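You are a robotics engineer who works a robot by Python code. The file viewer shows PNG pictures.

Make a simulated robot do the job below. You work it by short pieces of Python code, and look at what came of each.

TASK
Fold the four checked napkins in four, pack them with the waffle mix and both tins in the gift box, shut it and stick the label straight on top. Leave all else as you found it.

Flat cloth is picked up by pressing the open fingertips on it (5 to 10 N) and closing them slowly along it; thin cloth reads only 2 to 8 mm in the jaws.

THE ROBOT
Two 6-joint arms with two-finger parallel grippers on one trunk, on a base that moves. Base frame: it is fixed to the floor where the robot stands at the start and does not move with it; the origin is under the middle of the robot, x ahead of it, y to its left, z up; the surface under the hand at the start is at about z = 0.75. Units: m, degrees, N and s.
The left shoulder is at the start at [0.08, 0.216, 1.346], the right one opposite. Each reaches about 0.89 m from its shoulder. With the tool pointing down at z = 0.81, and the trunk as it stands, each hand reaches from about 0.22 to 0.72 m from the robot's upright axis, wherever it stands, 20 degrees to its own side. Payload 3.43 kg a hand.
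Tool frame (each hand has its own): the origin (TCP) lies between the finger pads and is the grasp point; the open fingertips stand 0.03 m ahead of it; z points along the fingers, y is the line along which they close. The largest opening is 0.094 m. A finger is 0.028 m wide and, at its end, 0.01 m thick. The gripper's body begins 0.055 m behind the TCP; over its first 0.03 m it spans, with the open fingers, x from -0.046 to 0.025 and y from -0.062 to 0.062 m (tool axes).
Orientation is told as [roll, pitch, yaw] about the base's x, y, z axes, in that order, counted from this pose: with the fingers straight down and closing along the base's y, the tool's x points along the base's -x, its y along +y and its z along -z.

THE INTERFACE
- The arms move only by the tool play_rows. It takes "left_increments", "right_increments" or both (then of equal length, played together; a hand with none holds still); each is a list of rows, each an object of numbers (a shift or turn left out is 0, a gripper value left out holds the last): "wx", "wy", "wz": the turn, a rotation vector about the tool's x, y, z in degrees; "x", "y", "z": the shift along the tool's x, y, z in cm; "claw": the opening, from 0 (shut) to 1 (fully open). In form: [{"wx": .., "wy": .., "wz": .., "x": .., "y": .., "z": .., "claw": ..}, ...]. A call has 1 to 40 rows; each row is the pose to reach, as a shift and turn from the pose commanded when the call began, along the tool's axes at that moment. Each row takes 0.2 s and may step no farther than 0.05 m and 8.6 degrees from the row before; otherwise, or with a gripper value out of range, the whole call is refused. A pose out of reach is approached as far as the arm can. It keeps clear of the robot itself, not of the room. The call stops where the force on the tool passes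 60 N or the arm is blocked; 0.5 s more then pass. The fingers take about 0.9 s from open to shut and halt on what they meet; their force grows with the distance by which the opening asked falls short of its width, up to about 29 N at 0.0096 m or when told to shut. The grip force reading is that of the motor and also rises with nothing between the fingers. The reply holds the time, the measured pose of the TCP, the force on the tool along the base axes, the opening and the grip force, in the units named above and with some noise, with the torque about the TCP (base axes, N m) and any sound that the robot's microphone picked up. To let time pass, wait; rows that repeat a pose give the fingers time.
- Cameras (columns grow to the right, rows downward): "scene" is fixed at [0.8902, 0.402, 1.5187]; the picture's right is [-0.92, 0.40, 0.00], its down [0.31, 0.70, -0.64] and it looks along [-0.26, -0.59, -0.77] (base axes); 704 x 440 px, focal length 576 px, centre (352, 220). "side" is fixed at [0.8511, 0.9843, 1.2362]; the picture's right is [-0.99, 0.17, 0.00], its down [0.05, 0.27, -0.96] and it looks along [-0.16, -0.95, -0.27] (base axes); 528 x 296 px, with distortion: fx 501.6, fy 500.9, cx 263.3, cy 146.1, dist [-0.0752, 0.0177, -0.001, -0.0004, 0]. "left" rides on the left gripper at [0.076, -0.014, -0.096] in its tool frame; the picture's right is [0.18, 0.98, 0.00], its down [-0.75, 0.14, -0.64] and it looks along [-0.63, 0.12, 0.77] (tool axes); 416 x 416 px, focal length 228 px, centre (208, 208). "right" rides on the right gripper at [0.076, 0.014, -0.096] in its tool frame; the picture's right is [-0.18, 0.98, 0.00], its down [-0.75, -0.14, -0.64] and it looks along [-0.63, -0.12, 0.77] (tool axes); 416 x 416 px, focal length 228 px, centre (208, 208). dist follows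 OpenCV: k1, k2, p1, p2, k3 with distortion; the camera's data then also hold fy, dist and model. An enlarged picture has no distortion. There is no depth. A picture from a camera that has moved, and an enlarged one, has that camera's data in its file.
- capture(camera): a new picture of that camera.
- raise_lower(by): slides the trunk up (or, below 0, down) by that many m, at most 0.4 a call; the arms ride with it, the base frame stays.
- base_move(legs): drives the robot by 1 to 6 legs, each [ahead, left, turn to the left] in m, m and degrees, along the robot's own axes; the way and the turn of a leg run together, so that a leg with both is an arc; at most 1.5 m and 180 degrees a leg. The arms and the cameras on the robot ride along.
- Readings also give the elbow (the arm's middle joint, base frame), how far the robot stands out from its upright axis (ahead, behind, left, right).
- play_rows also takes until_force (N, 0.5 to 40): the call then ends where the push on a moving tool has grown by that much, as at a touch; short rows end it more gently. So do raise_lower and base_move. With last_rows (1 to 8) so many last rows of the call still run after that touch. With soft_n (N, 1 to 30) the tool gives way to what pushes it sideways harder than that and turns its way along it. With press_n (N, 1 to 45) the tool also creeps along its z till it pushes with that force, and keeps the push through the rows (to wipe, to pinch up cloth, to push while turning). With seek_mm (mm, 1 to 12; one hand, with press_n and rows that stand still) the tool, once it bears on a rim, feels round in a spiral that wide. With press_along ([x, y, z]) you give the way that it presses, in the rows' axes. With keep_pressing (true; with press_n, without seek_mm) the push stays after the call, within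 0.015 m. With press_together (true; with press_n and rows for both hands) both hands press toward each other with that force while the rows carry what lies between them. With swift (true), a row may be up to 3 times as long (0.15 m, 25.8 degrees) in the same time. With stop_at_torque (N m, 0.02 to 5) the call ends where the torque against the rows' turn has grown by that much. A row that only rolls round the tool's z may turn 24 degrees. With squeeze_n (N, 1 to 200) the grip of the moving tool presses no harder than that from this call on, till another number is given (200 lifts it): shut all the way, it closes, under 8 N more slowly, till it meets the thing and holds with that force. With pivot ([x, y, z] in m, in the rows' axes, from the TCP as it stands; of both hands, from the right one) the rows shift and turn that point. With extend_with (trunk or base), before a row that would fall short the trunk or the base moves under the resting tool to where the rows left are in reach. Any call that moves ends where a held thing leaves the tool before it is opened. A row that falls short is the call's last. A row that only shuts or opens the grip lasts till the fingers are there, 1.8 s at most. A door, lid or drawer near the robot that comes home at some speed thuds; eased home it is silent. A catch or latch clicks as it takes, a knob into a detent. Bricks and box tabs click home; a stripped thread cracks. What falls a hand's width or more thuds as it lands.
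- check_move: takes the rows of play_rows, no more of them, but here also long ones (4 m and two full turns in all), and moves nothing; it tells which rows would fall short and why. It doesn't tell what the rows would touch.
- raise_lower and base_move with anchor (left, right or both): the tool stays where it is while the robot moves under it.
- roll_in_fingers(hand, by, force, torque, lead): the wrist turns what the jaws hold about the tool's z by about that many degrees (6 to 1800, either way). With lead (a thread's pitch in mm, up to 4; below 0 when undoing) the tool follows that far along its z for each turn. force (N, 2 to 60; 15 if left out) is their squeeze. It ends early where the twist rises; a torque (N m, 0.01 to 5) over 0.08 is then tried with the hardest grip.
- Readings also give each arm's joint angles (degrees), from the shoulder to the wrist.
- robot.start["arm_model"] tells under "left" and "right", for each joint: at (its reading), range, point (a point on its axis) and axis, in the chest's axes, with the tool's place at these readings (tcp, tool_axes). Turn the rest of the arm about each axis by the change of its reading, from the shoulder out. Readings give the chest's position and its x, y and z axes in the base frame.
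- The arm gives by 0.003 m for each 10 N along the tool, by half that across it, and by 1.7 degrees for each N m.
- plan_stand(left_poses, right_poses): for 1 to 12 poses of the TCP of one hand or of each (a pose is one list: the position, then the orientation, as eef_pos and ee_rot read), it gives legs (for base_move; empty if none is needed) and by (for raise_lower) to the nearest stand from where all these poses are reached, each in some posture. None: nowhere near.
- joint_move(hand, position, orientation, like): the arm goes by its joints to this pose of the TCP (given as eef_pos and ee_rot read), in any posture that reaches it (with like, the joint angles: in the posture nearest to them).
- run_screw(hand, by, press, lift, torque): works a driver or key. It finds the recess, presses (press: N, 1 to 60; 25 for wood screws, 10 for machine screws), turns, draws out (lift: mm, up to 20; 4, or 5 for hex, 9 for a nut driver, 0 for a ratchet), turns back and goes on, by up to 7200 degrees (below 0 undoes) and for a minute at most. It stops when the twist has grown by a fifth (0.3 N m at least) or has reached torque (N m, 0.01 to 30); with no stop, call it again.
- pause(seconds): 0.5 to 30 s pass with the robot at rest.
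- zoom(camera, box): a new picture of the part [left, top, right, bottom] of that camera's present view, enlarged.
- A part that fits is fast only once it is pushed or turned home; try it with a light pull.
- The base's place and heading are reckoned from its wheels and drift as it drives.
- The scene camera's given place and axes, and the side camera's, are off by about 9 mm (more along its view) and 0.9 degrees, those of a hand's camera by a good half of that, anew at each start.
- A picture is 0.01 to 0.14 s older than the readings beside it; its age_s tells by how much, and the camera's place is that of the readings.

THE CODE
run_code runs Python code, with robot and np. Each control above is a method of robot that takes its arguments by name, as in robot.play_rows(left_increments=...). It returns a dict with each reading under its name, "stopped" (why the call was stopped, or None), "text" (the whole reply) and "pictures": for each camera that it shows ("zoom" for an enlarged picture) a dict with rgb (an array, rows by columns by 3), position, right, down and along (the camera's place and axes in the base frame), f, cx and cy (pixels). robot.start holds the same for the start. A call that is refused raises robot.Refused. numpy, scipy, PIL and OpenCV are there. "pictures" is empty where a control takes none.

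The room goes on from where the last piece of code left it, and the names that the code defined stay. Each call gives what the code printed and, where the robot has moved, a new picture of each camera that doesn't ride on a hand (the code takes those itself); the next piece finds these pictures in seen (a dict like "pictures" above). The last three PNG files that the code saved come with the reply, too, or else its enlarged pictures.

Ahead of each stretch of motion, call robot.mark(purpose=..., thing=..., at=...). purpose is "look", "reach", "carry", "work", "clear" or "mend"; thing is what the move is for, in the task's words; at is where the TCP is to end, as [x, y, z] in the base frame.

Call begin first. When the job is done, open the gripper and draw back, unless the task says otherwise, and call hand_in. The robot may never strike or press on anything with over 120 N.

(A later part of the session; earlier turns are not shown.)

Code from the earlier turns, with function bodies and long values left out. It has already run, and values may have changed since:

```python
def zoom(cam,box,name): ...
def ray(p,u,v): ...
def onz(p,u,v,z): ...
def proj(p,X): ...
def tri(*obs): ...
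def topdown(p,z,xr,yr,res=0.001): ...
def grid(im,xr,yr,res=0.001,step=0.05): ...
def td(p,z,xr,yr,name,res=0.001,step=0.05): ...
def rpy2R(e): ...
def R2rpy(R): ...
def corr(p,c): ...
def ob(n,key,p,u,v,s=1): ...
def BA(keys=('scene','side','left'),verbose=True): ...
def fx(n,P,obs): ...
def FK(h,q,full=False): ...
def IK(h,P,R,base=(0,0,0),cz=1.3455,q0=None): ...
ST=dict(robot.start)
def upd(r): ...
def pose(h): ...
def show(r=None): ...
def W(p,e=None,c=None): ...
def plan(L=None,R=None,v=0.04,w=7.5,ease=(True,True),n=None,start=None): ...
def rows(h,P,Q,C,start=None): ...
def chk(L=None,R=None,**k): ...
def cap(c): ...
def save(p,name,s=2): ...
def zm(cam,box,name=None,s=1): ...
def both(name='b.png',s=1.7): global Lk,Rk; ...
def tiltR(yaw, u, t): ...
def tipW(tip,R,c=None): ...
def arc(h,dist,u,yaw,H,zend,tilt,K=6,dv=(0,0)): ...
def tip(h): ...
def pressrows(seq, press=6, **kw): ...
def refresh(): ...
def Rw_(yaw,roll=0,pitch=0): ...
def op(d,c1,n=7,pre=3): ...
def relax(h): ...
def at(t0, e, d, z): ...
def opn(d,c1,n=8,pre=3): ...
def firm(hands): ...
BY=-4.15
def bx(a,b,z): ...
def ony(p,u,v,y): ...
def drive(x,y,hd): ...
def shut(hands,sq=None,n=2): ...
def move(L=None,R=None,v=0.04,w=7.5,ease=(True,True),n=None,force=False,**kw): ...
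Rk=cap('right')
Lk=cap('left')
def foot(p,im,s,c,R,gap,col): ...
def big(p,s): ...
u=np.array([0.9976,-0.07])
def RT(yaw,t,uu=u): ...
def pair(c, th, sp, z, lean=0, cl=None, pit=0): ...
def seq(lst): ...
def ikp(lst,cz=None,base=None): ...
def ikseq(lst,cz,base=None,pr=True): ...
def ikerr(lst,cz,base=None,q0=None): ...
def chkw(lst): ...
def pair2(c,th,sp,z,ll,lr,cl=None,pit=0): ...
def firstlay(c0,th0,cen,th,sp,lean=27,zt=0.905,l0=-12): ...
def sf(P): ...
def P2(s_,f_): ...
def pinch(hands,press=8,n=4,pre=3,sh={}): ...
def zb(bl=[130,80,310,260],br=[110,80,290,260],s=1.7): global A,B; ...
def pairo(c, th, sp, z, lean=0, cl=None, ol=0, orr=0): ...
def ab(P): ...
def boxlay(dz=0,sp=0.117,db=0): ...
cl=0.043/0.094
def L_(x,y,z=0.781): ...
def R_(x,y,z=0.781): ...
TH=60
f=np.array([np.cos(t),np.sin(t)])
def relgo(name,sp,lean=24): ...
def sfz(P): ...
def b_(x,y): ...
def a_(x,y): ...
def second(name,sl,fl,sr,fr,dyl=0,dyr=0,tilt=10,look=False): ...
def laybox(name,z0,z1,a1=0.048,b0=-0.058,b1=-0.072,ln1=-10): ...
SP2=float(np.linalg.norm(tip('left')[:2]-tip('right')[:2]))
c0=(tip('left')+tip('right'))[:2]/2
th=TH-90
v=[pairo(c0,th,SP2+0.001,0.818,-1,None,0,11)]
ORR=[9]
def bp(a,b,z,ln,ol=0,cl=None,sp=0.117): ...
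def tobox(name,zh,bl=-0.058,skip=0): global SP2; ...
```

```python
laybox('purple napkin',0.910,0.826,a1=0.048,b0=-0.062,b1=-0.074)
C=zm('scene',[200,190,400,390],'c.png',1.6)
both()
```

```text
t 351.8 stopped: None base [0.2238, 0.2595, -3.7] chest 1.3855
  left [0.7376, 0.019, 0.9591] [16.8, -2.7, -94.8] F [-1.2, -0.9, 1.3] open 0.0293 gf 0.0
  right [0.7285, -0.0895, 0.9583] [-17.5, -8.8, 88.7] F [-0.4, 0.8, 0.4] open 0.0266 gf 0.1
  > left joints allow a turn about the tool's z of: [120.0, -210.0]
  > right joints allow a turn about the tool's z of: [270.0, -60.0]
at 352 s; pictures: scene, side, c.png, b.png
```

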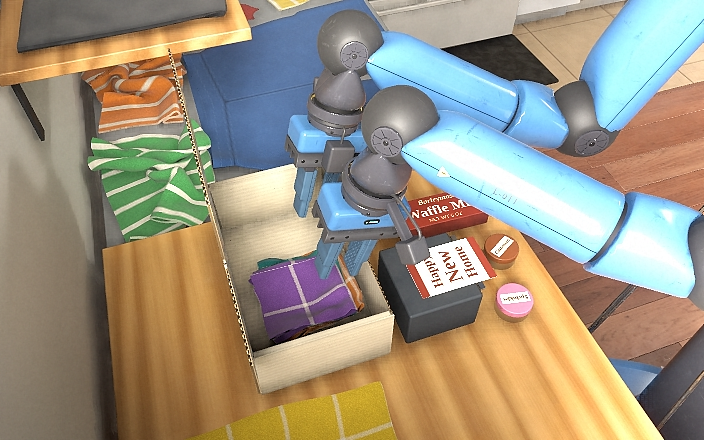

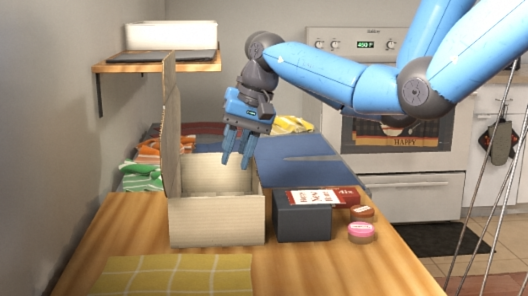

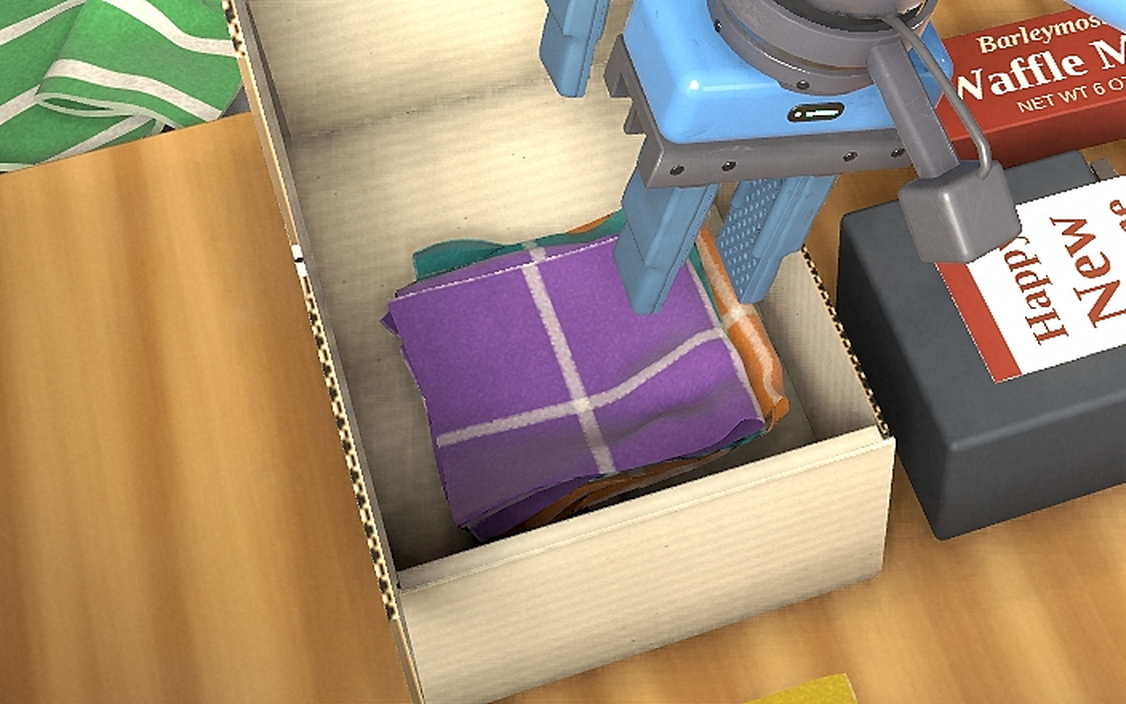

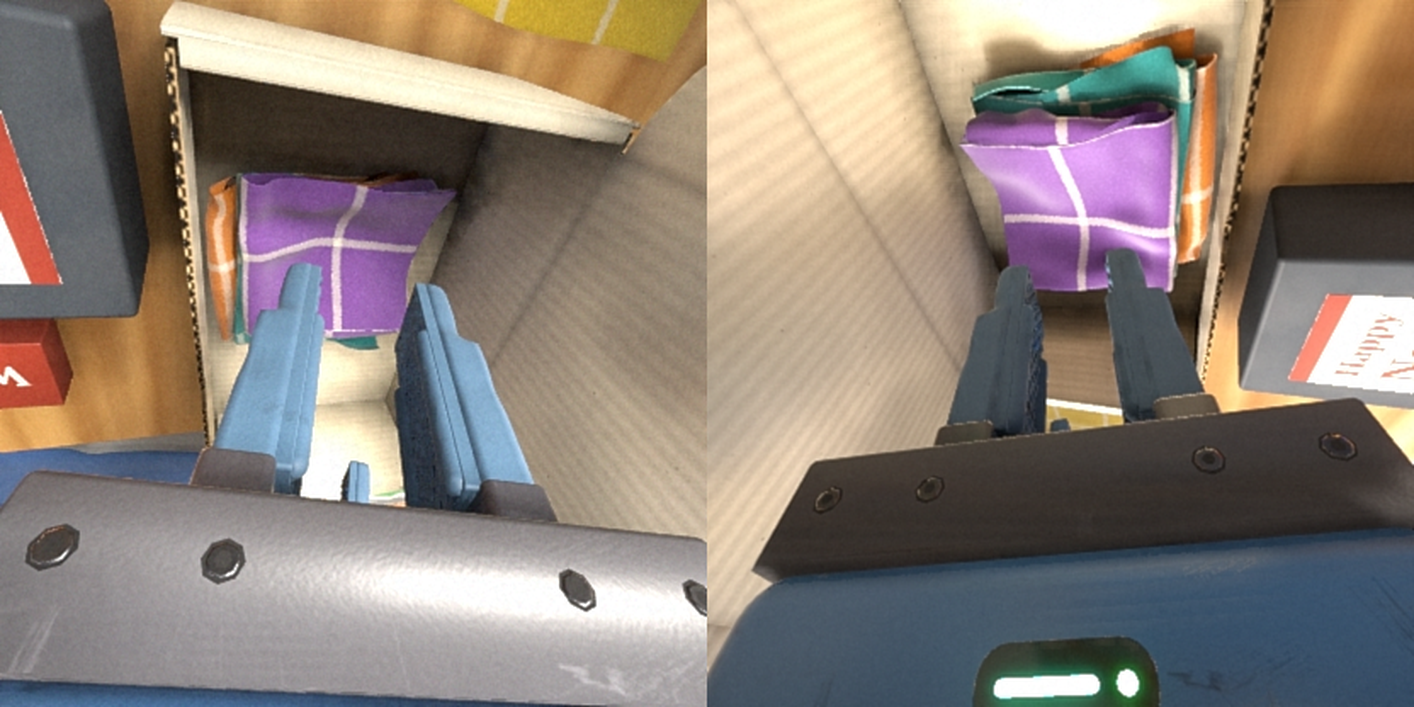

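```python
X=tri((Lk,336/1.7,242/1.7),(Rk,(1083-707)/1.7,220/1.7),(C,582/1.6,405/1.6));print(ab(X[0]),X[1])
CEN=np.array([0.645,0.33]);sp=0.24
def laypath2(cen,sp,lean=24,zt=0.903):
    out=[pair2(cen+0.088*f,TH,sp,zt,2,0)]
    for d,z,k in((-0.058,0.88,0.2),(-0.013,0.843,0.5),(0.027,0.808,0.82),(0.056,0.79,1)):
        out.append(pair(cen-d*f,TH,sp,z,-lean*k))
    return out
PL0=np.array([0.7575,0.2495]);PL1=np.array([0.535,0.30]);PR1=np.array([0.765,0.254])
wait=tipW([0.66,0.02,0.93],Rw_(110,0,0),cl)
v=[[tipW([0.72,0.17,0.92],tiltR(-60,u,-10),cl),tipW([0.68,-0.04,0.93],tiltR(95,u,-15),cl)],
   [tipW([*PL0,0.82],Rw_(-6),cl),tipW([0.67,-0.01,0.925],tiltR(110,u,-12),cl)],
   [tipW([*PL0,0.783],Rw_(-6),cl),tipW([0.67,-0.01,0.925],tiltR(110,u,-12),cl)],
   [tipW([*PL1,0.84],Rw_(-11),cl),tipW([0.72,0.10,0.93],tiltR(140,u,-10),cl)],
   [tipW([*PL1,0.84],Rw_(-11),cl),tipW([*PR1,0.83],Rw_(169),cl)],
   [tipW([*PL1,0.84],Rw_(-11),cl),tipW([*PR1,0.783],Rw_(169),cl)],
   pair2((PL1+PR1)/2+[0.005,0.01],76,sp,0.90,2,0)]+laypath2(CEN,sp)+[pair(CEN-0.088*f,TH,sp,0.801,-20),pair(CEN-0.07*f,TH-10,0.225,0.83,-8),pair(CEN-0.04*f,TH-36,0.19,0.838,-3),pairo(CEN,TH-90,0.11,0.783,0,None,10,0)]
print(chkw(v))
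```

```text
(0.0919, -0.1053, 0.7927) [0.0008, 0.0016, 0.0011]
left hand would fall short: row 8 (row 8: joint 5 at its end (1 is at the shoulder); short by 0.148 m and 15.0 degrees; another posture of the arm reaches the last pose; with extend_with the robot looks for a place from which the rows are in reach)
at 352 s; pictures: scene, side
```

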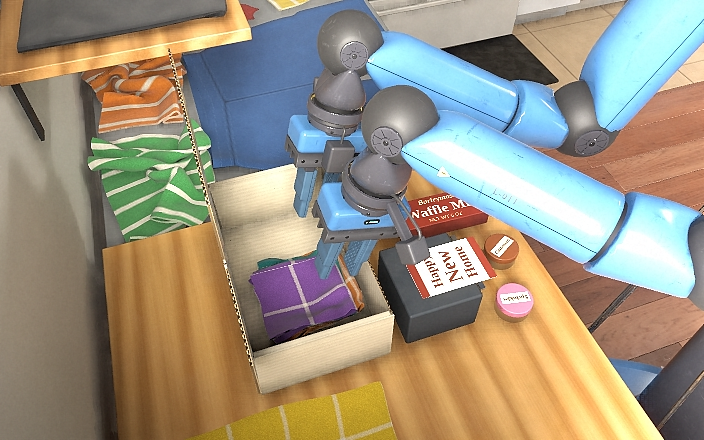

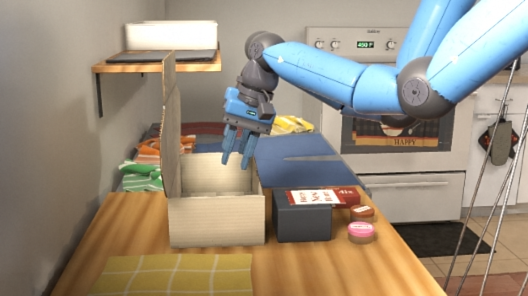

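```python
robot.mark(purpose='reach',thing='yellow napkin',at=[0.7575,0.2485,0.811])
move(L=[tipW([0.745,0.13,0.92],tiltR(-68,u,-10),0.4),tipW([0.755,0.225,0.86],tiltR(-25,u,-3),cl),tipW([0.7575,0.2485,0.815],Rw_(-7),cl)],v=0.04,w=8)
both()
```

```text
t 354.8 stopped: None base [0.2238, 0.2595, -3.7] chest 1.3855
  left [0.7578, 0.2478, 0.8436] [0.1, 0.1, -6.7] F [-2.5, -0.4, 0.8] open 0.0413 gf 0.2
  right [0.7287, -0.0895, 0.9581] [-17.4, -8.8, 88.7] F [-0.6, 1.0, 0.4] open 0.0266 gf 0.1
  > left joints allow a turn about the tool's z of: [190.0, -150.0]
at 355 s; pictures: scene, side, b.png
```

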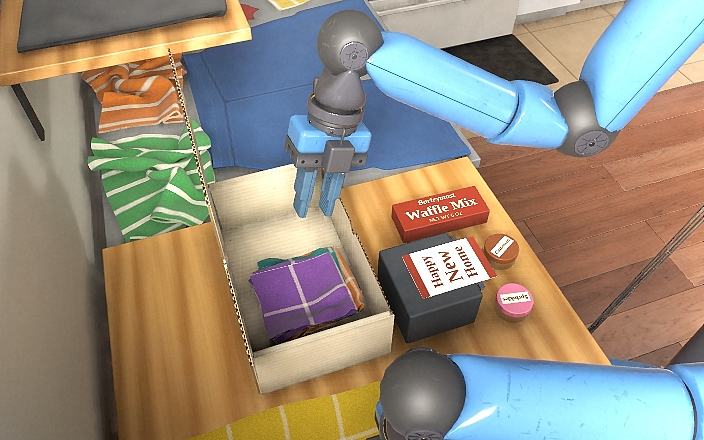

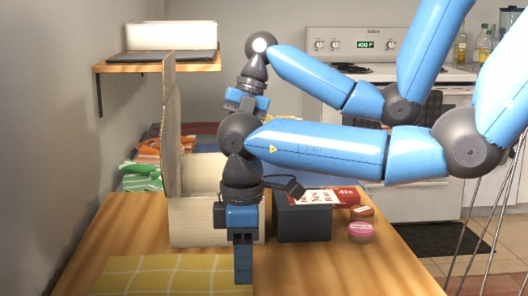

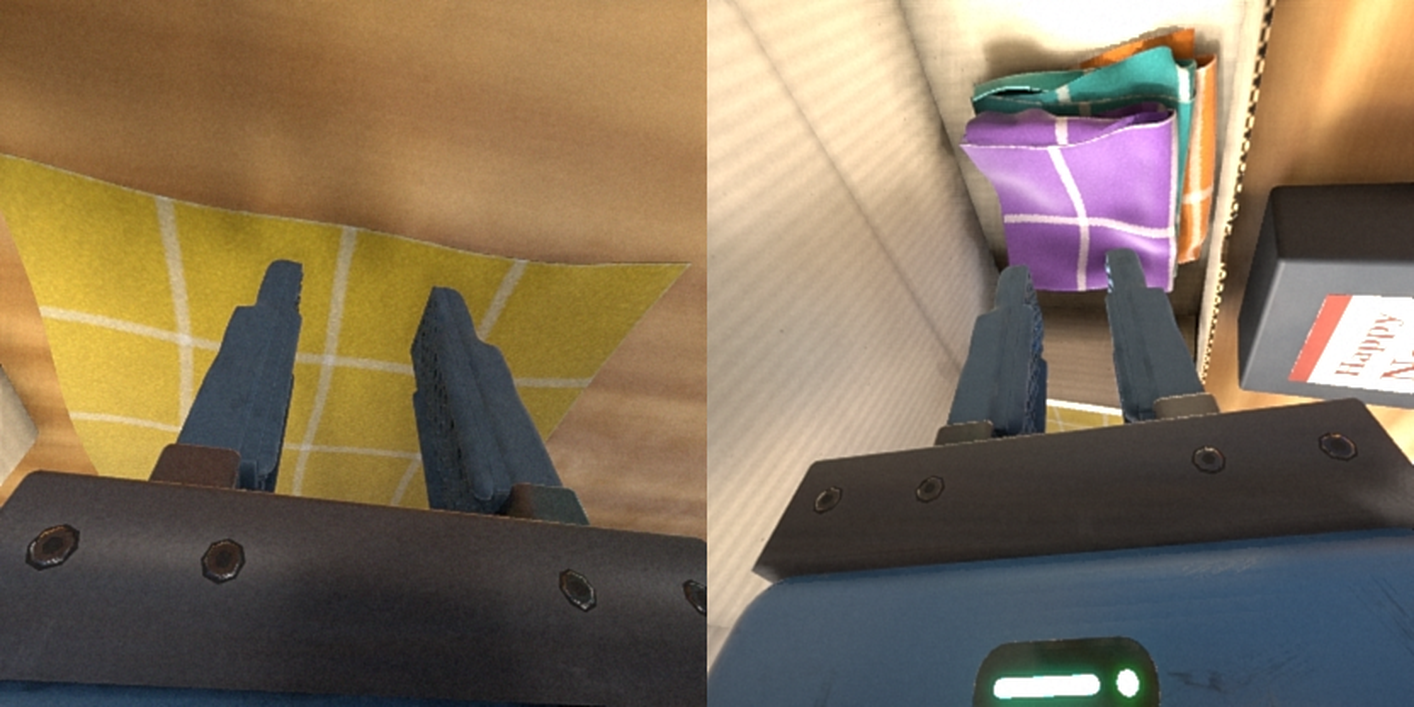

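```python
print([L_(*p) for p in((0,153),(163,197),(280,217),(350,228),(440,247),(522,261),(691,264))],'stripe',L_(338,290),L_(329,360),L_(304,447),'sides',L_(70,415),L_(41,312),L_(590,382))
```

```text
[array([0.7247, 0.1235]), array([0.7356, 0.1749]), array([0.74  , 0.2166]), array([0.7423, 0.2429]), array([0.7475, 0.2785]), array([0.7511, 0.3125]), array([0.7476, 0.3807])] stripe [0.7695 0.2395] [0.8087 0.2368] [0.8783 0.2237] sides [0.8588 0.0948] [0.7897 0.1089] [0.814 0.37 ]
at 355 s; pictures: none, as the robot has not moved
```

```python
PL0=np.array([0.7585,0.2475])
move(L=[tipW([*PL0,0.785],Rw_(-7),cl)],v=0.02,quiet=True,squeeze_n=200)
robot.mark(purpose='work',thing='yellow napkin',at=[0.7585,0.2475,0.811])
pinch(['left'])
if ST['left_opening']>0.001:
    robot.mark(purpose='carry',thing='yellow napkin',at=[0.535,0.30,0.87])
    move(L=[tipW([0.745,0.250,0.812],Rw_(-7)),tipW([0.66,0.27,0.836],Rw_(-9)),tipW([0.575,0.291,0.84],Rw_(-10)),tipW([*PL1,0.84],Rw_(-11))],
         R=[tipW([0.725,-0.07,0.93],tiltR(95,u,-15),0.35),tipW([0.72,0.02,0.93],tiltR(122,u,-12),cl),tipW([0.735,0.15,0.915],tiltR(150,u,-7),cl),tipW([0.762,0.245,0.845],Rw_(167),cl)],v=[0.025,0.035,0.035,0.035],w=8)
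both()
```

```text
t 359.2 stopped: None base [0.2238, 0.2595, -3.7] chest 1.3855
  left [0.7589, 0.2473, 0.8111] [0.1, -0.2, -7.3] F [-3.4, 0.6, 7.8] open 0.0084 gf 29.3
  right [0.7278, -0.0895, 0.9585] [-17.5, -8.8, 88.7] F [-0.4, 0.3, 0.3] open 0.0266 gf 0.1
  > left joints allow a turn about the tool's z of: [190.0, -150.0]
t 362.5 stopped: None base [0.2238, 0.2595, -3.7] chest 1.3855
  left [0.5343, 0.3004, 0.8678] [-0.3, -0.3, -11.1] F [-1.2, -0.6, -1.1] open 0.0082 gf 29.3
  right [0.7625, 0.2451, 0.8733] [0.1, -0.1, 167.2] F [-0.9, 1.3, 0.8] open 0.0439 gf 0.2
  > left joints allow a turn about the tool's z of: [200.0, -140.0]
  > right joints allow a turn about the tool's z of: [310.0, -20.0]
at 362 s; pictures: scene, side, b.png
```

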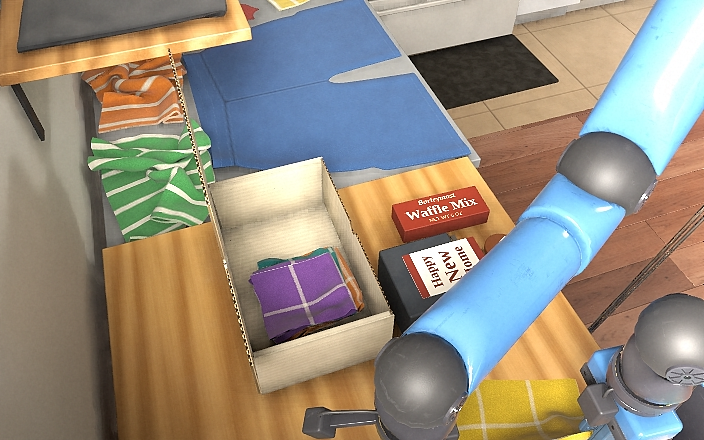

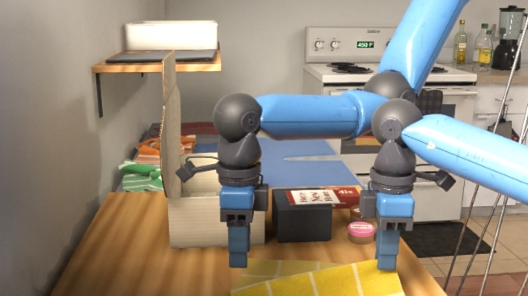

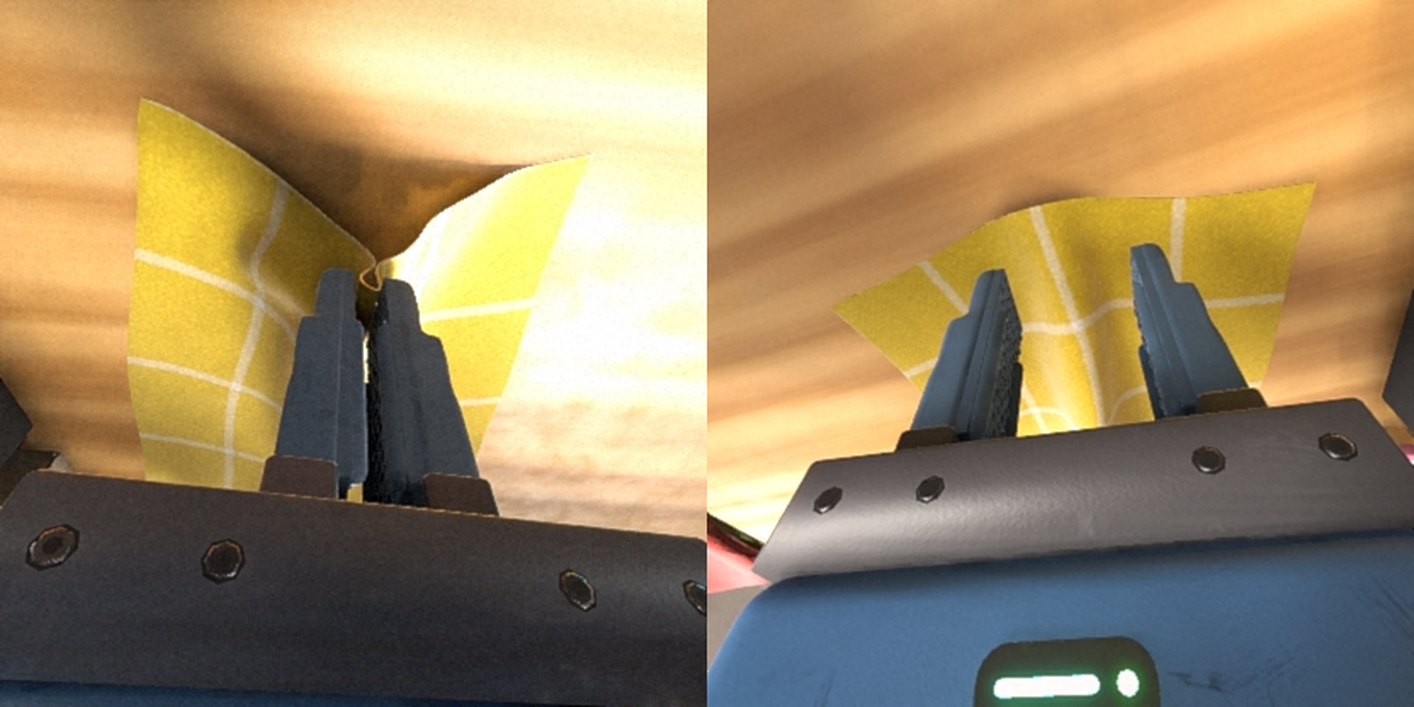

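```python
print([R_(*p) for p in((832,307),(924,262),(985,225),(1036,208),(1090,197),(1179,197),(1316,183))],R_(1036,208,0.785),'stripe',R_(1056,268,0.787),R_(1078,328,0.795))
print(tip('left'))
Z=zm('side',[215,250,295,296],'z.png',2)
```

```text
[array([0.7727, 0.3883]), array([0.7748, 0.3234]), array([0.7792, 0.284 ]), array([0.7766, 0.2574]), array([0.7711, 0.232 ]), array([0.7543, 0.1937]), array([0.7353, 0.1345])] [0.7778 0.2566] stripe [0.7468 0.2602] [0.7124 0.2622]
[0.5344 0.3002 0.8378]
at 362 s; pictures: z.png
```

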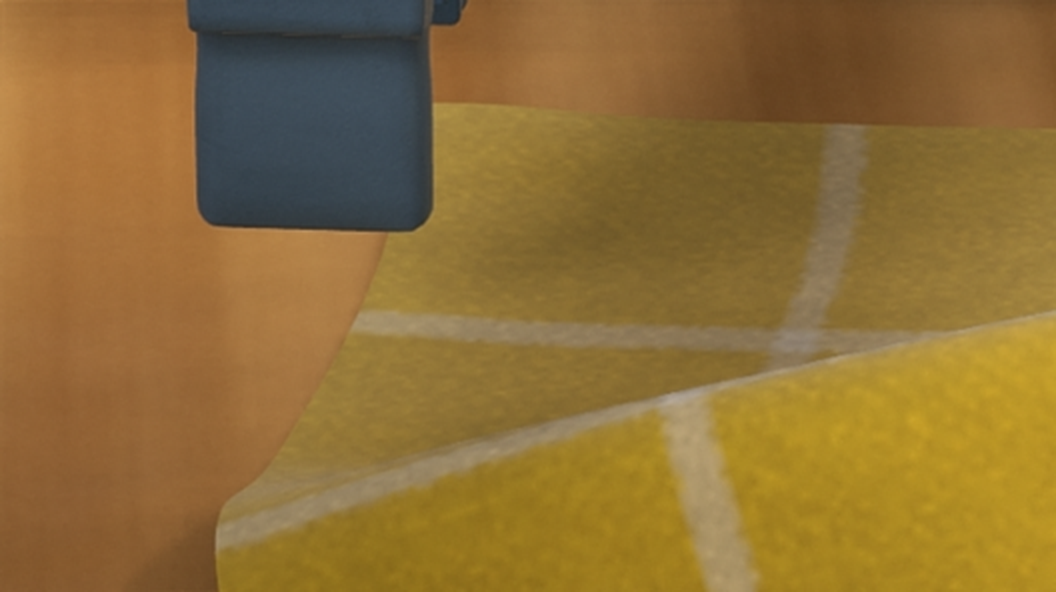

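```python
PR1=np.array([0.761,0.2645]);c2=0.039/0.094
robot.mark(purpose='reach',thing='yellow napkin',at=[0.761,0.2645,0.811])
move(R=[tipW([*PR1,0.805],Rw_(171),c2),tipW([*PR1,0.785],Rw_(171),c2)],v=0.022,quiet=True,squeeze_n=200)
robot.mark(purpose='work',thing='yellow napkin',at=[0.761,0.2645,0.811])
pinch(['right'])
zb()
```

```text
t 367.4 stopped: None base [0.2238, 0.2595, -3.7] chest 1.3855
  left [0.5338, 0.3007, 0.8679] [-0.3, -0.3, -11.1] F [-0.5, -0.5, -0.7] open 0.0082 gf 28.7
  right [0.7615, 0.2648, 0.8111] [-0.2, 0.1, 170.8] F [-0.1, 0.6, 7.5] open 0.0086 gf 21.5
  > right joints allow a turn about the tool's z of: [310.0, -20.0]
at 367 s; pictures: scene, side, b.png
```

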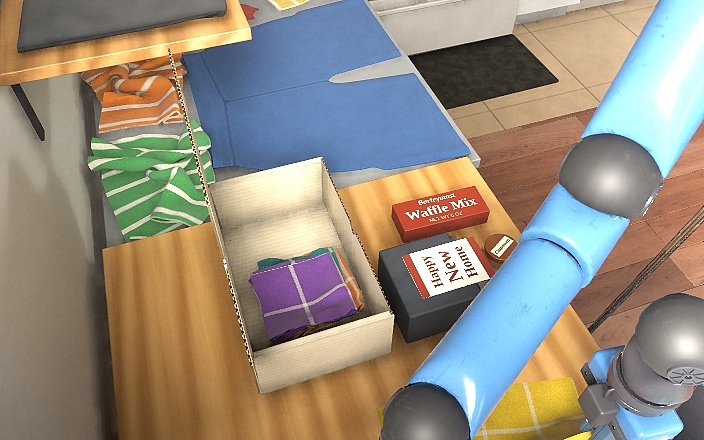

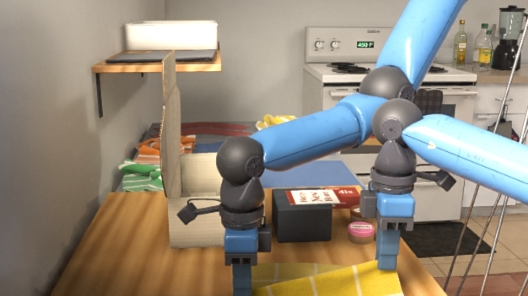

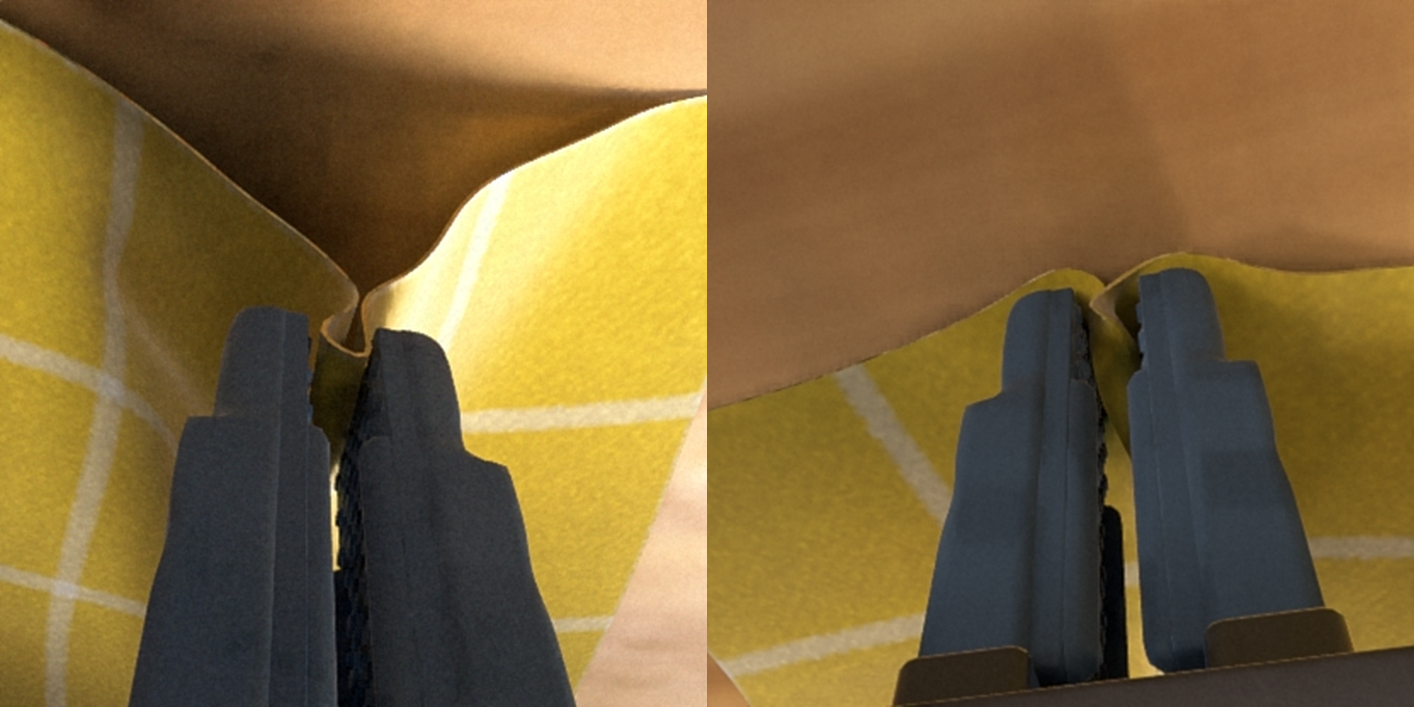

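```python
c0=(tip('left')+tip('right'))[:2]/2;sp=0.237
CEN=np.array([0.645,0.32])
a1=pair(c0,81,0.232,0.85,0);a1[0]=tipW([0.533,0.3005,0.865],Rw_(-10))
v=[a1,pair2(c0+[0.004,0.01],79,0.235,0.90,1,0,pit=-4),pair2(c0+[0.02,0.07],70,sp,0.918,0,-2,pit=-7),pair2(CEN+0.11*f,TH,sp,0.915,-2,-3,pit=-7)]
print(chkw(v+laypath2(CEN,sp)[1:]))
robot.mark(purpose='work',thing='yellow napkin',at=[float(x) for x in v[-1][0][0]])
move(*seq(v),v=[0.022,0.03,0.035,0.035],w=7)
both('a.png');zb([130,50,290,210],[130,50,290,210])
```

```text
every row is in reach
t 370.3 stopped: None base [0.2238, 0.2595, -3.7] chest 1.3855
  left [0.5933, 0.4741, 0.9448] [5.2, -5.9, -30.0] F [-3.2, -0.8, -1.7] open 0.0079 gf 28.8
  right [0.7974, 0.355, 0.943] [-6.0, 6.2, 150.0] F [-0.1, 0.2, 0.9] open 0.0084 gf 21.4
  > left joints allow a turn about the tool's z of: [140.0, -200.0]
  > right joints allow a turn about the tool's z of: [290.0, -50.0]
at 371 s; pictures: scene, side, a.png, b.png
```

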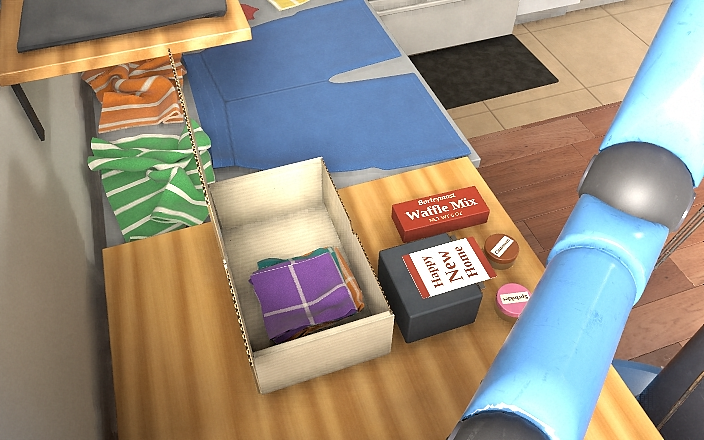

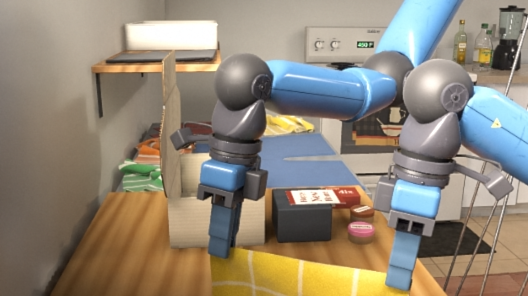

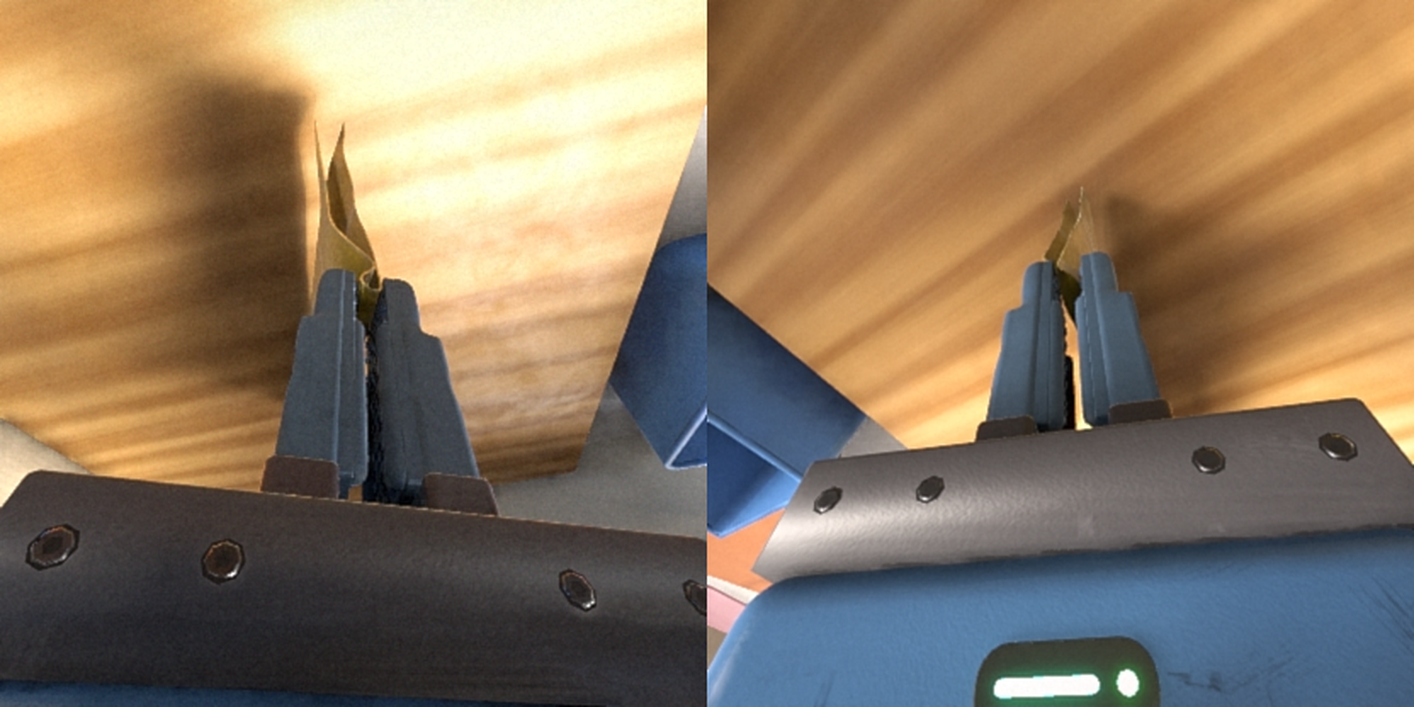

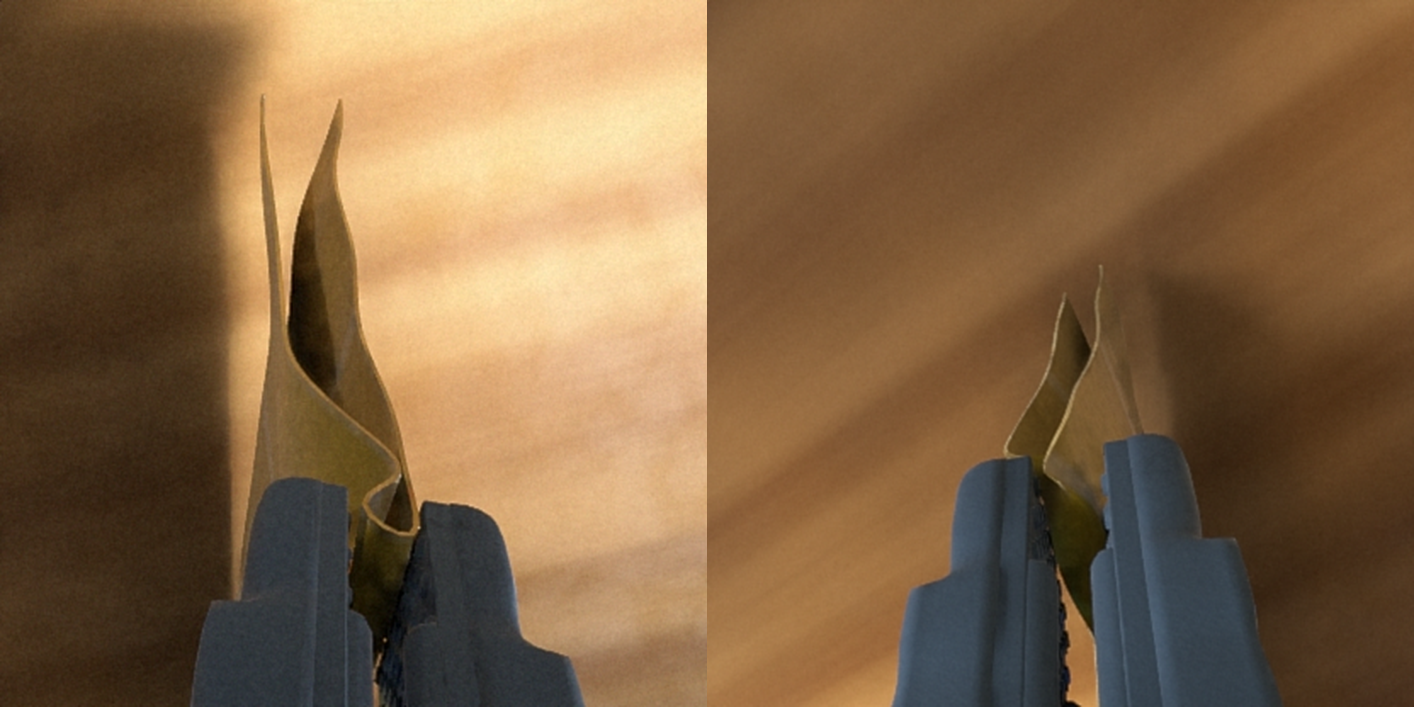

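```python
v=[pair(CEN+d*f,TH,sp,z,-24*k,pit=pt) for d,z,k,pt in((0.083,0.906,0.12,-6),(0.05,0.884,0.25,-3),(0.008,0.846,0.52,0),(-0.031,0.81,0.82,0),(-0.058,0.79,1,0))]
robot.mark(purpose='work',thing='yellow napkin',at=[float(x) for x in v[-1][0][0]])
move(*seq(v),v=0.025,w=7)
both()
```

```text
t 373.8 stopped: None base [0.2238, 0.2595, -3.7] chest 1.3855
  left [0.5071, 0.3174, 0.8176] [23.7, -0.2, -30.0] F [-1.9, -0.7, -0.2] open 0.0079 gf 28.7
  right [0.7121, 0.1991, 0.8182] [-23.9, 0.4, 149.9] F [0.1, 0.7, 0.4] open 0.0084 gf 21.0
  > left joints allow a turn about the tool's z of: [190.0, -140.0]
  > right joints allow a turn about the tool's z of: [310.0, -30.0]
at 374 s; pictures: scene, side, b.png
```

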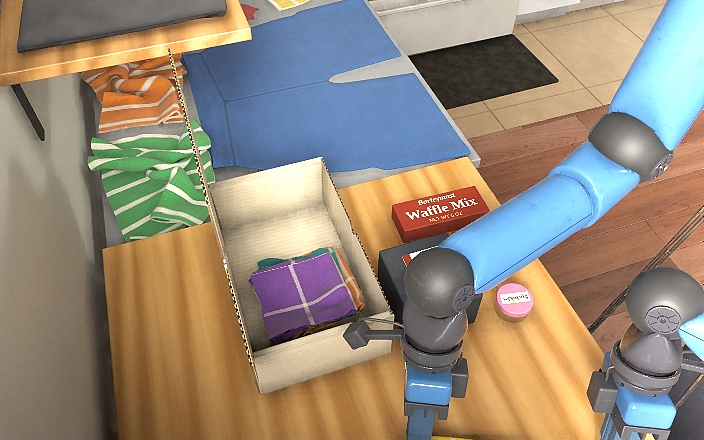

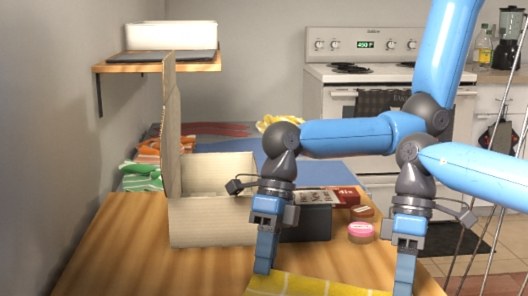

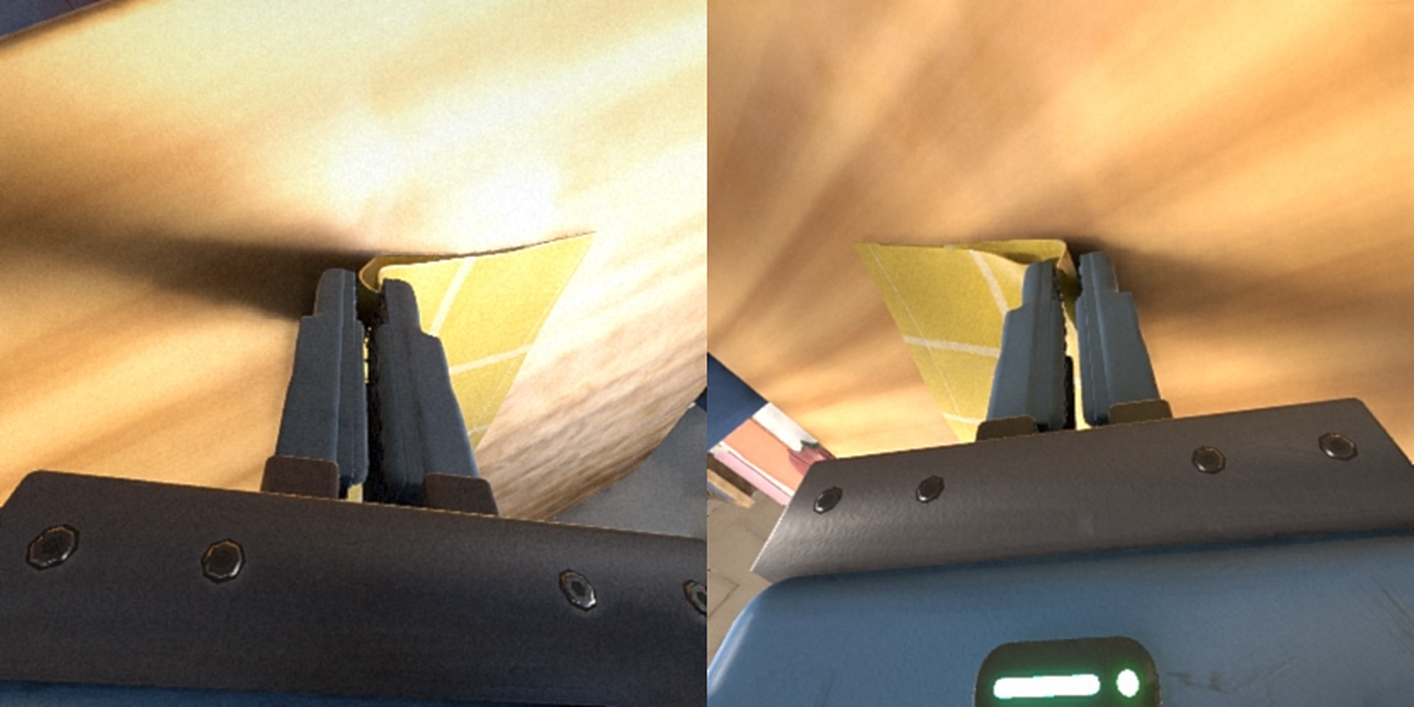

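```python
rel=[pair(CEN-0.061*f,TH,sp,0.794,-24,0.16),pair(CEN-0.066*f,TH,sp,0.796,-24,0.27)]
go=[pair(CEN-0.086*f,TH,sp,0.802,-18,0.28),pair(CEN-0.08*f,TH-8,0.228,0.83,-9,0.35),pair(CEN-0.04*f,TH-36,0.19,0.838,-3,0.42),
    pairo(CEN-0.012*f,TH-64,0.15,0.832,0,0.457,4,0),pairo(CEN-0.001*f,TH-90,0.124,0.818,0,0.457,10,0)]
print(chkw(rel+go))
robot.mark(purpose='clear',thing='yellow napkin',at=[float(x) for x in rel[-1][0][0]])
move(*seq(rel),n=3,ease=(False,False),quiet=True,squeeze_n=200,force=True)
robot.mark(purpose='reach',thing='yellow napkin',at=[float(x) for x in go[-1][0][0]])
move(*seq(go),v=0.03,w=8,force=True)
both('a.png')
zb([150,90,290,230],[130,90,270,230])
```

```text
every row is in reach
t 378.5 stopped: None base [0.2238, 0.2595, -3.7] chest 1.3855
  left [0.6779, 0.3767, 0.8471] [-0.4, -10.0, -120.0] F [-3.1, 0.2, -0.8] open 0.042 gf 0.2
  right [0.6142, 0.2653, 0.8481] [0.3, 0.2, 60.2] F [-1.0, -1.0, -0.2] open 0.0425 gf 0.0
  > left joints allow a turn about the tool's z of: [60.0, -280.0]
  > right joints allow a turn about the tool's z of: [190.0, -140.0]
at 378 s; pictures: scene, side, a.png, b.png
```

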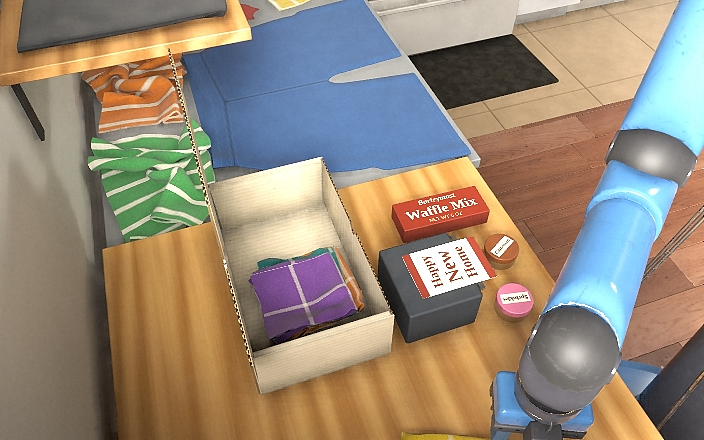

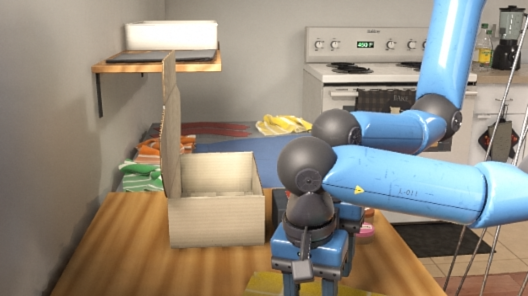

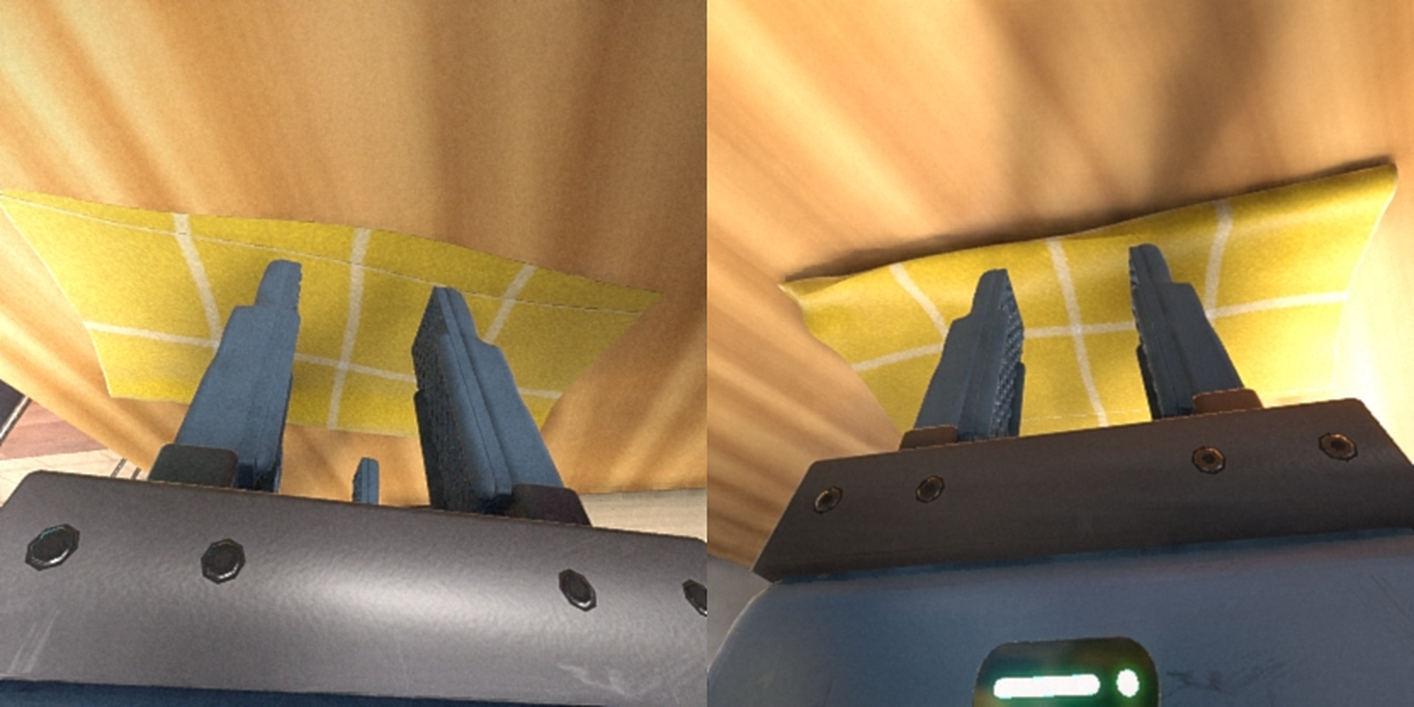

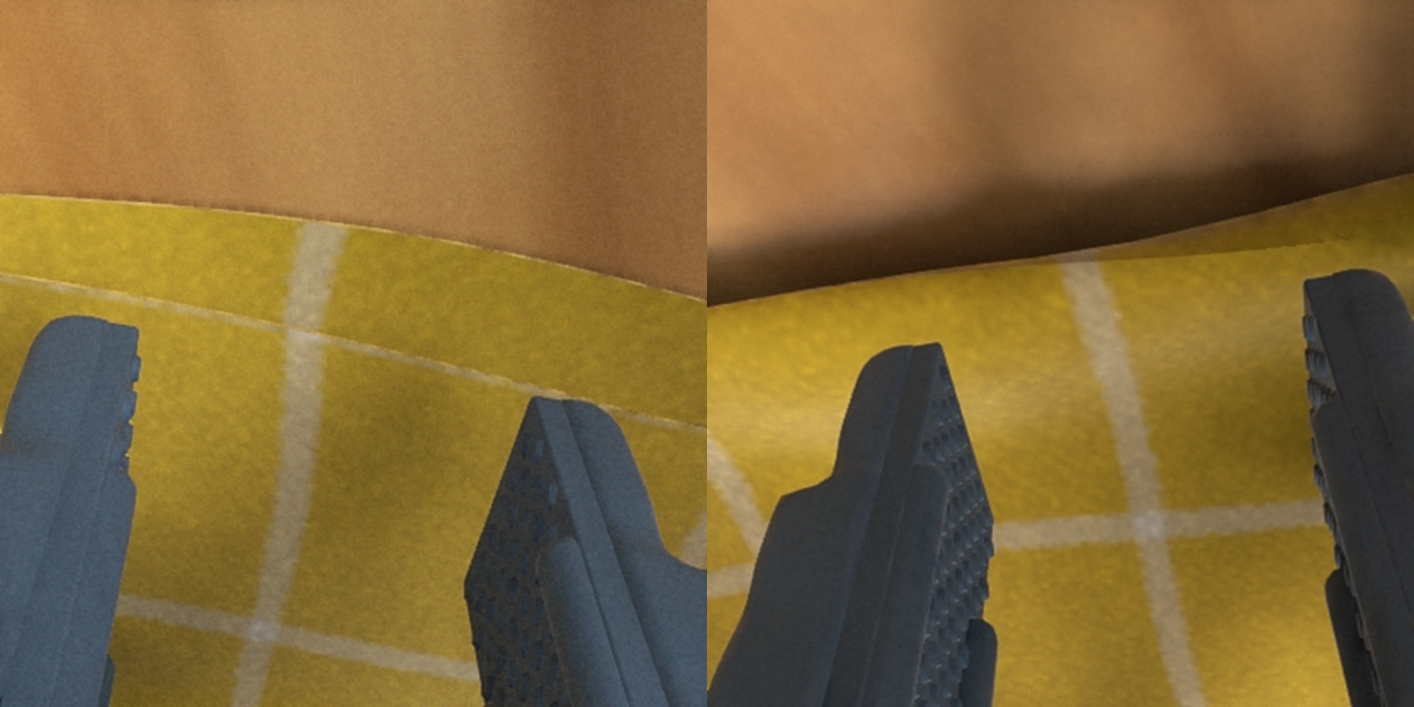

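```python
X=tri(b_(1148,524),a_(262,632));print('cross',sfz(X[0]),X[1])
X=tri(b_(1078,256),(Lk,333/1.7,428/1.7));print('crease',sfz(X[0]),X[1],[sfz(onz(*b_(x,y),0.787)) for x,y in((900,273),(1078,256),(1300,202))])
print('low',[sfz(onz(*a_(x,y),0.781)) for x,y in((100,198),(200,207),(325,221),(480,246),(600,273))])
print('up',[sfz(onz(*a_(x,y),.782)) for x,y in((100,293),(305,334),(560,392))])
print('ends',sfz(onz(Lk,0/1.7,190/1.7,0.781)),sfz(onz(Lk,662/1.7,294/1.7,0.781)),sfz(onz(Rk,(1395-707)/1.7,168/1.7,0.785)),sfz(onz(Rk,(780-707)/1.7,286/1.7,0.787)))
```

```text
cross (-0.004, -0.0174, 0.7801) [0.0007, 0.0007]
crease (-0.0062, -0.0713, 0.7889) [0.0002, 0.0002] [(-0.0319, -0.0727, 0.787), (-0.0065, -0.0704, 0.787), (0.0249, -0.0723, 0.787)]
low [(0.0312, 0.0665, 0.781), (0.0184, 0.0679, 0.781), (0.0023, 0.0692, 0.781), (-0.0182, 0.0699, 0.781), (-0.0349, 0.0692, 0.781)]
up [(0.0303, 0.0528, 0.782), (0.0016, 0.0521, 0.782), (-0.0364, 0.0499, 0.782)]
ends (0.1375, 0.0565, 0.781) (-0.1291, 0.0644, 0.781) (0.1268, -0.0728, 0.785) (-0.1323, -0.0719, 0.787)
at 378 s; pictures: none, as the robot has not moved
```

```python
t2=np.radians(TH+3);RL=tiltR(TH+3-180,np.array([np.cos(t2),np.sin(t2)]),10);RR=Rw_(TH)
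pL=P2(0.0015,0.0545);pR=P2(-0.005,-0.0625)
robot.mark(purpose='reach',thing='yellow napkin',at=[float(pL[0]),float(pL[1]),0.812])
move(L=[tipW([*pL,0.802],RL,cl),tipW([*pL,0.786],RL,cl)],R=[tipW([*pR,0.80],RR,cl),tipW([*pR,0.785],RR,cl)],v=0.02,w=5,quiet=True)
zb();import shutil;shutil.copy('b.png','a.png')
robot.mark(purpose='work',thing='yellow napkin',at=[float(pL[0]),float(pL[1]),0.812])
pinch(['left','right'])
zb()
```

```text
t 392.8 stopped: None base [0.2238, 0.2595, -3.7] chest 1.3855
  left [0.6734, 0.3715, 0.8124] [0.5, -9.9, -116.9] F [-0.7, -0.8, 6.4] open 0.0029 gf 5.7
  right [0.6175, 0.2639, 0.8115] [-0.2, -0.6, 59.9] F [-0.6, 0.1, 8.2] open 0.0077 gf 16.6
  > left joints allow a turn about the tool's z of: [60.0, -270.0]
  > right joints allow a turn about the tool's z of: [190.0, -140.0]
firm [('left', 0.0022, 28.8), ('right', 0.0077, 16.4)]
at 394 s; pictures: scene, side, a.png, b.png
```

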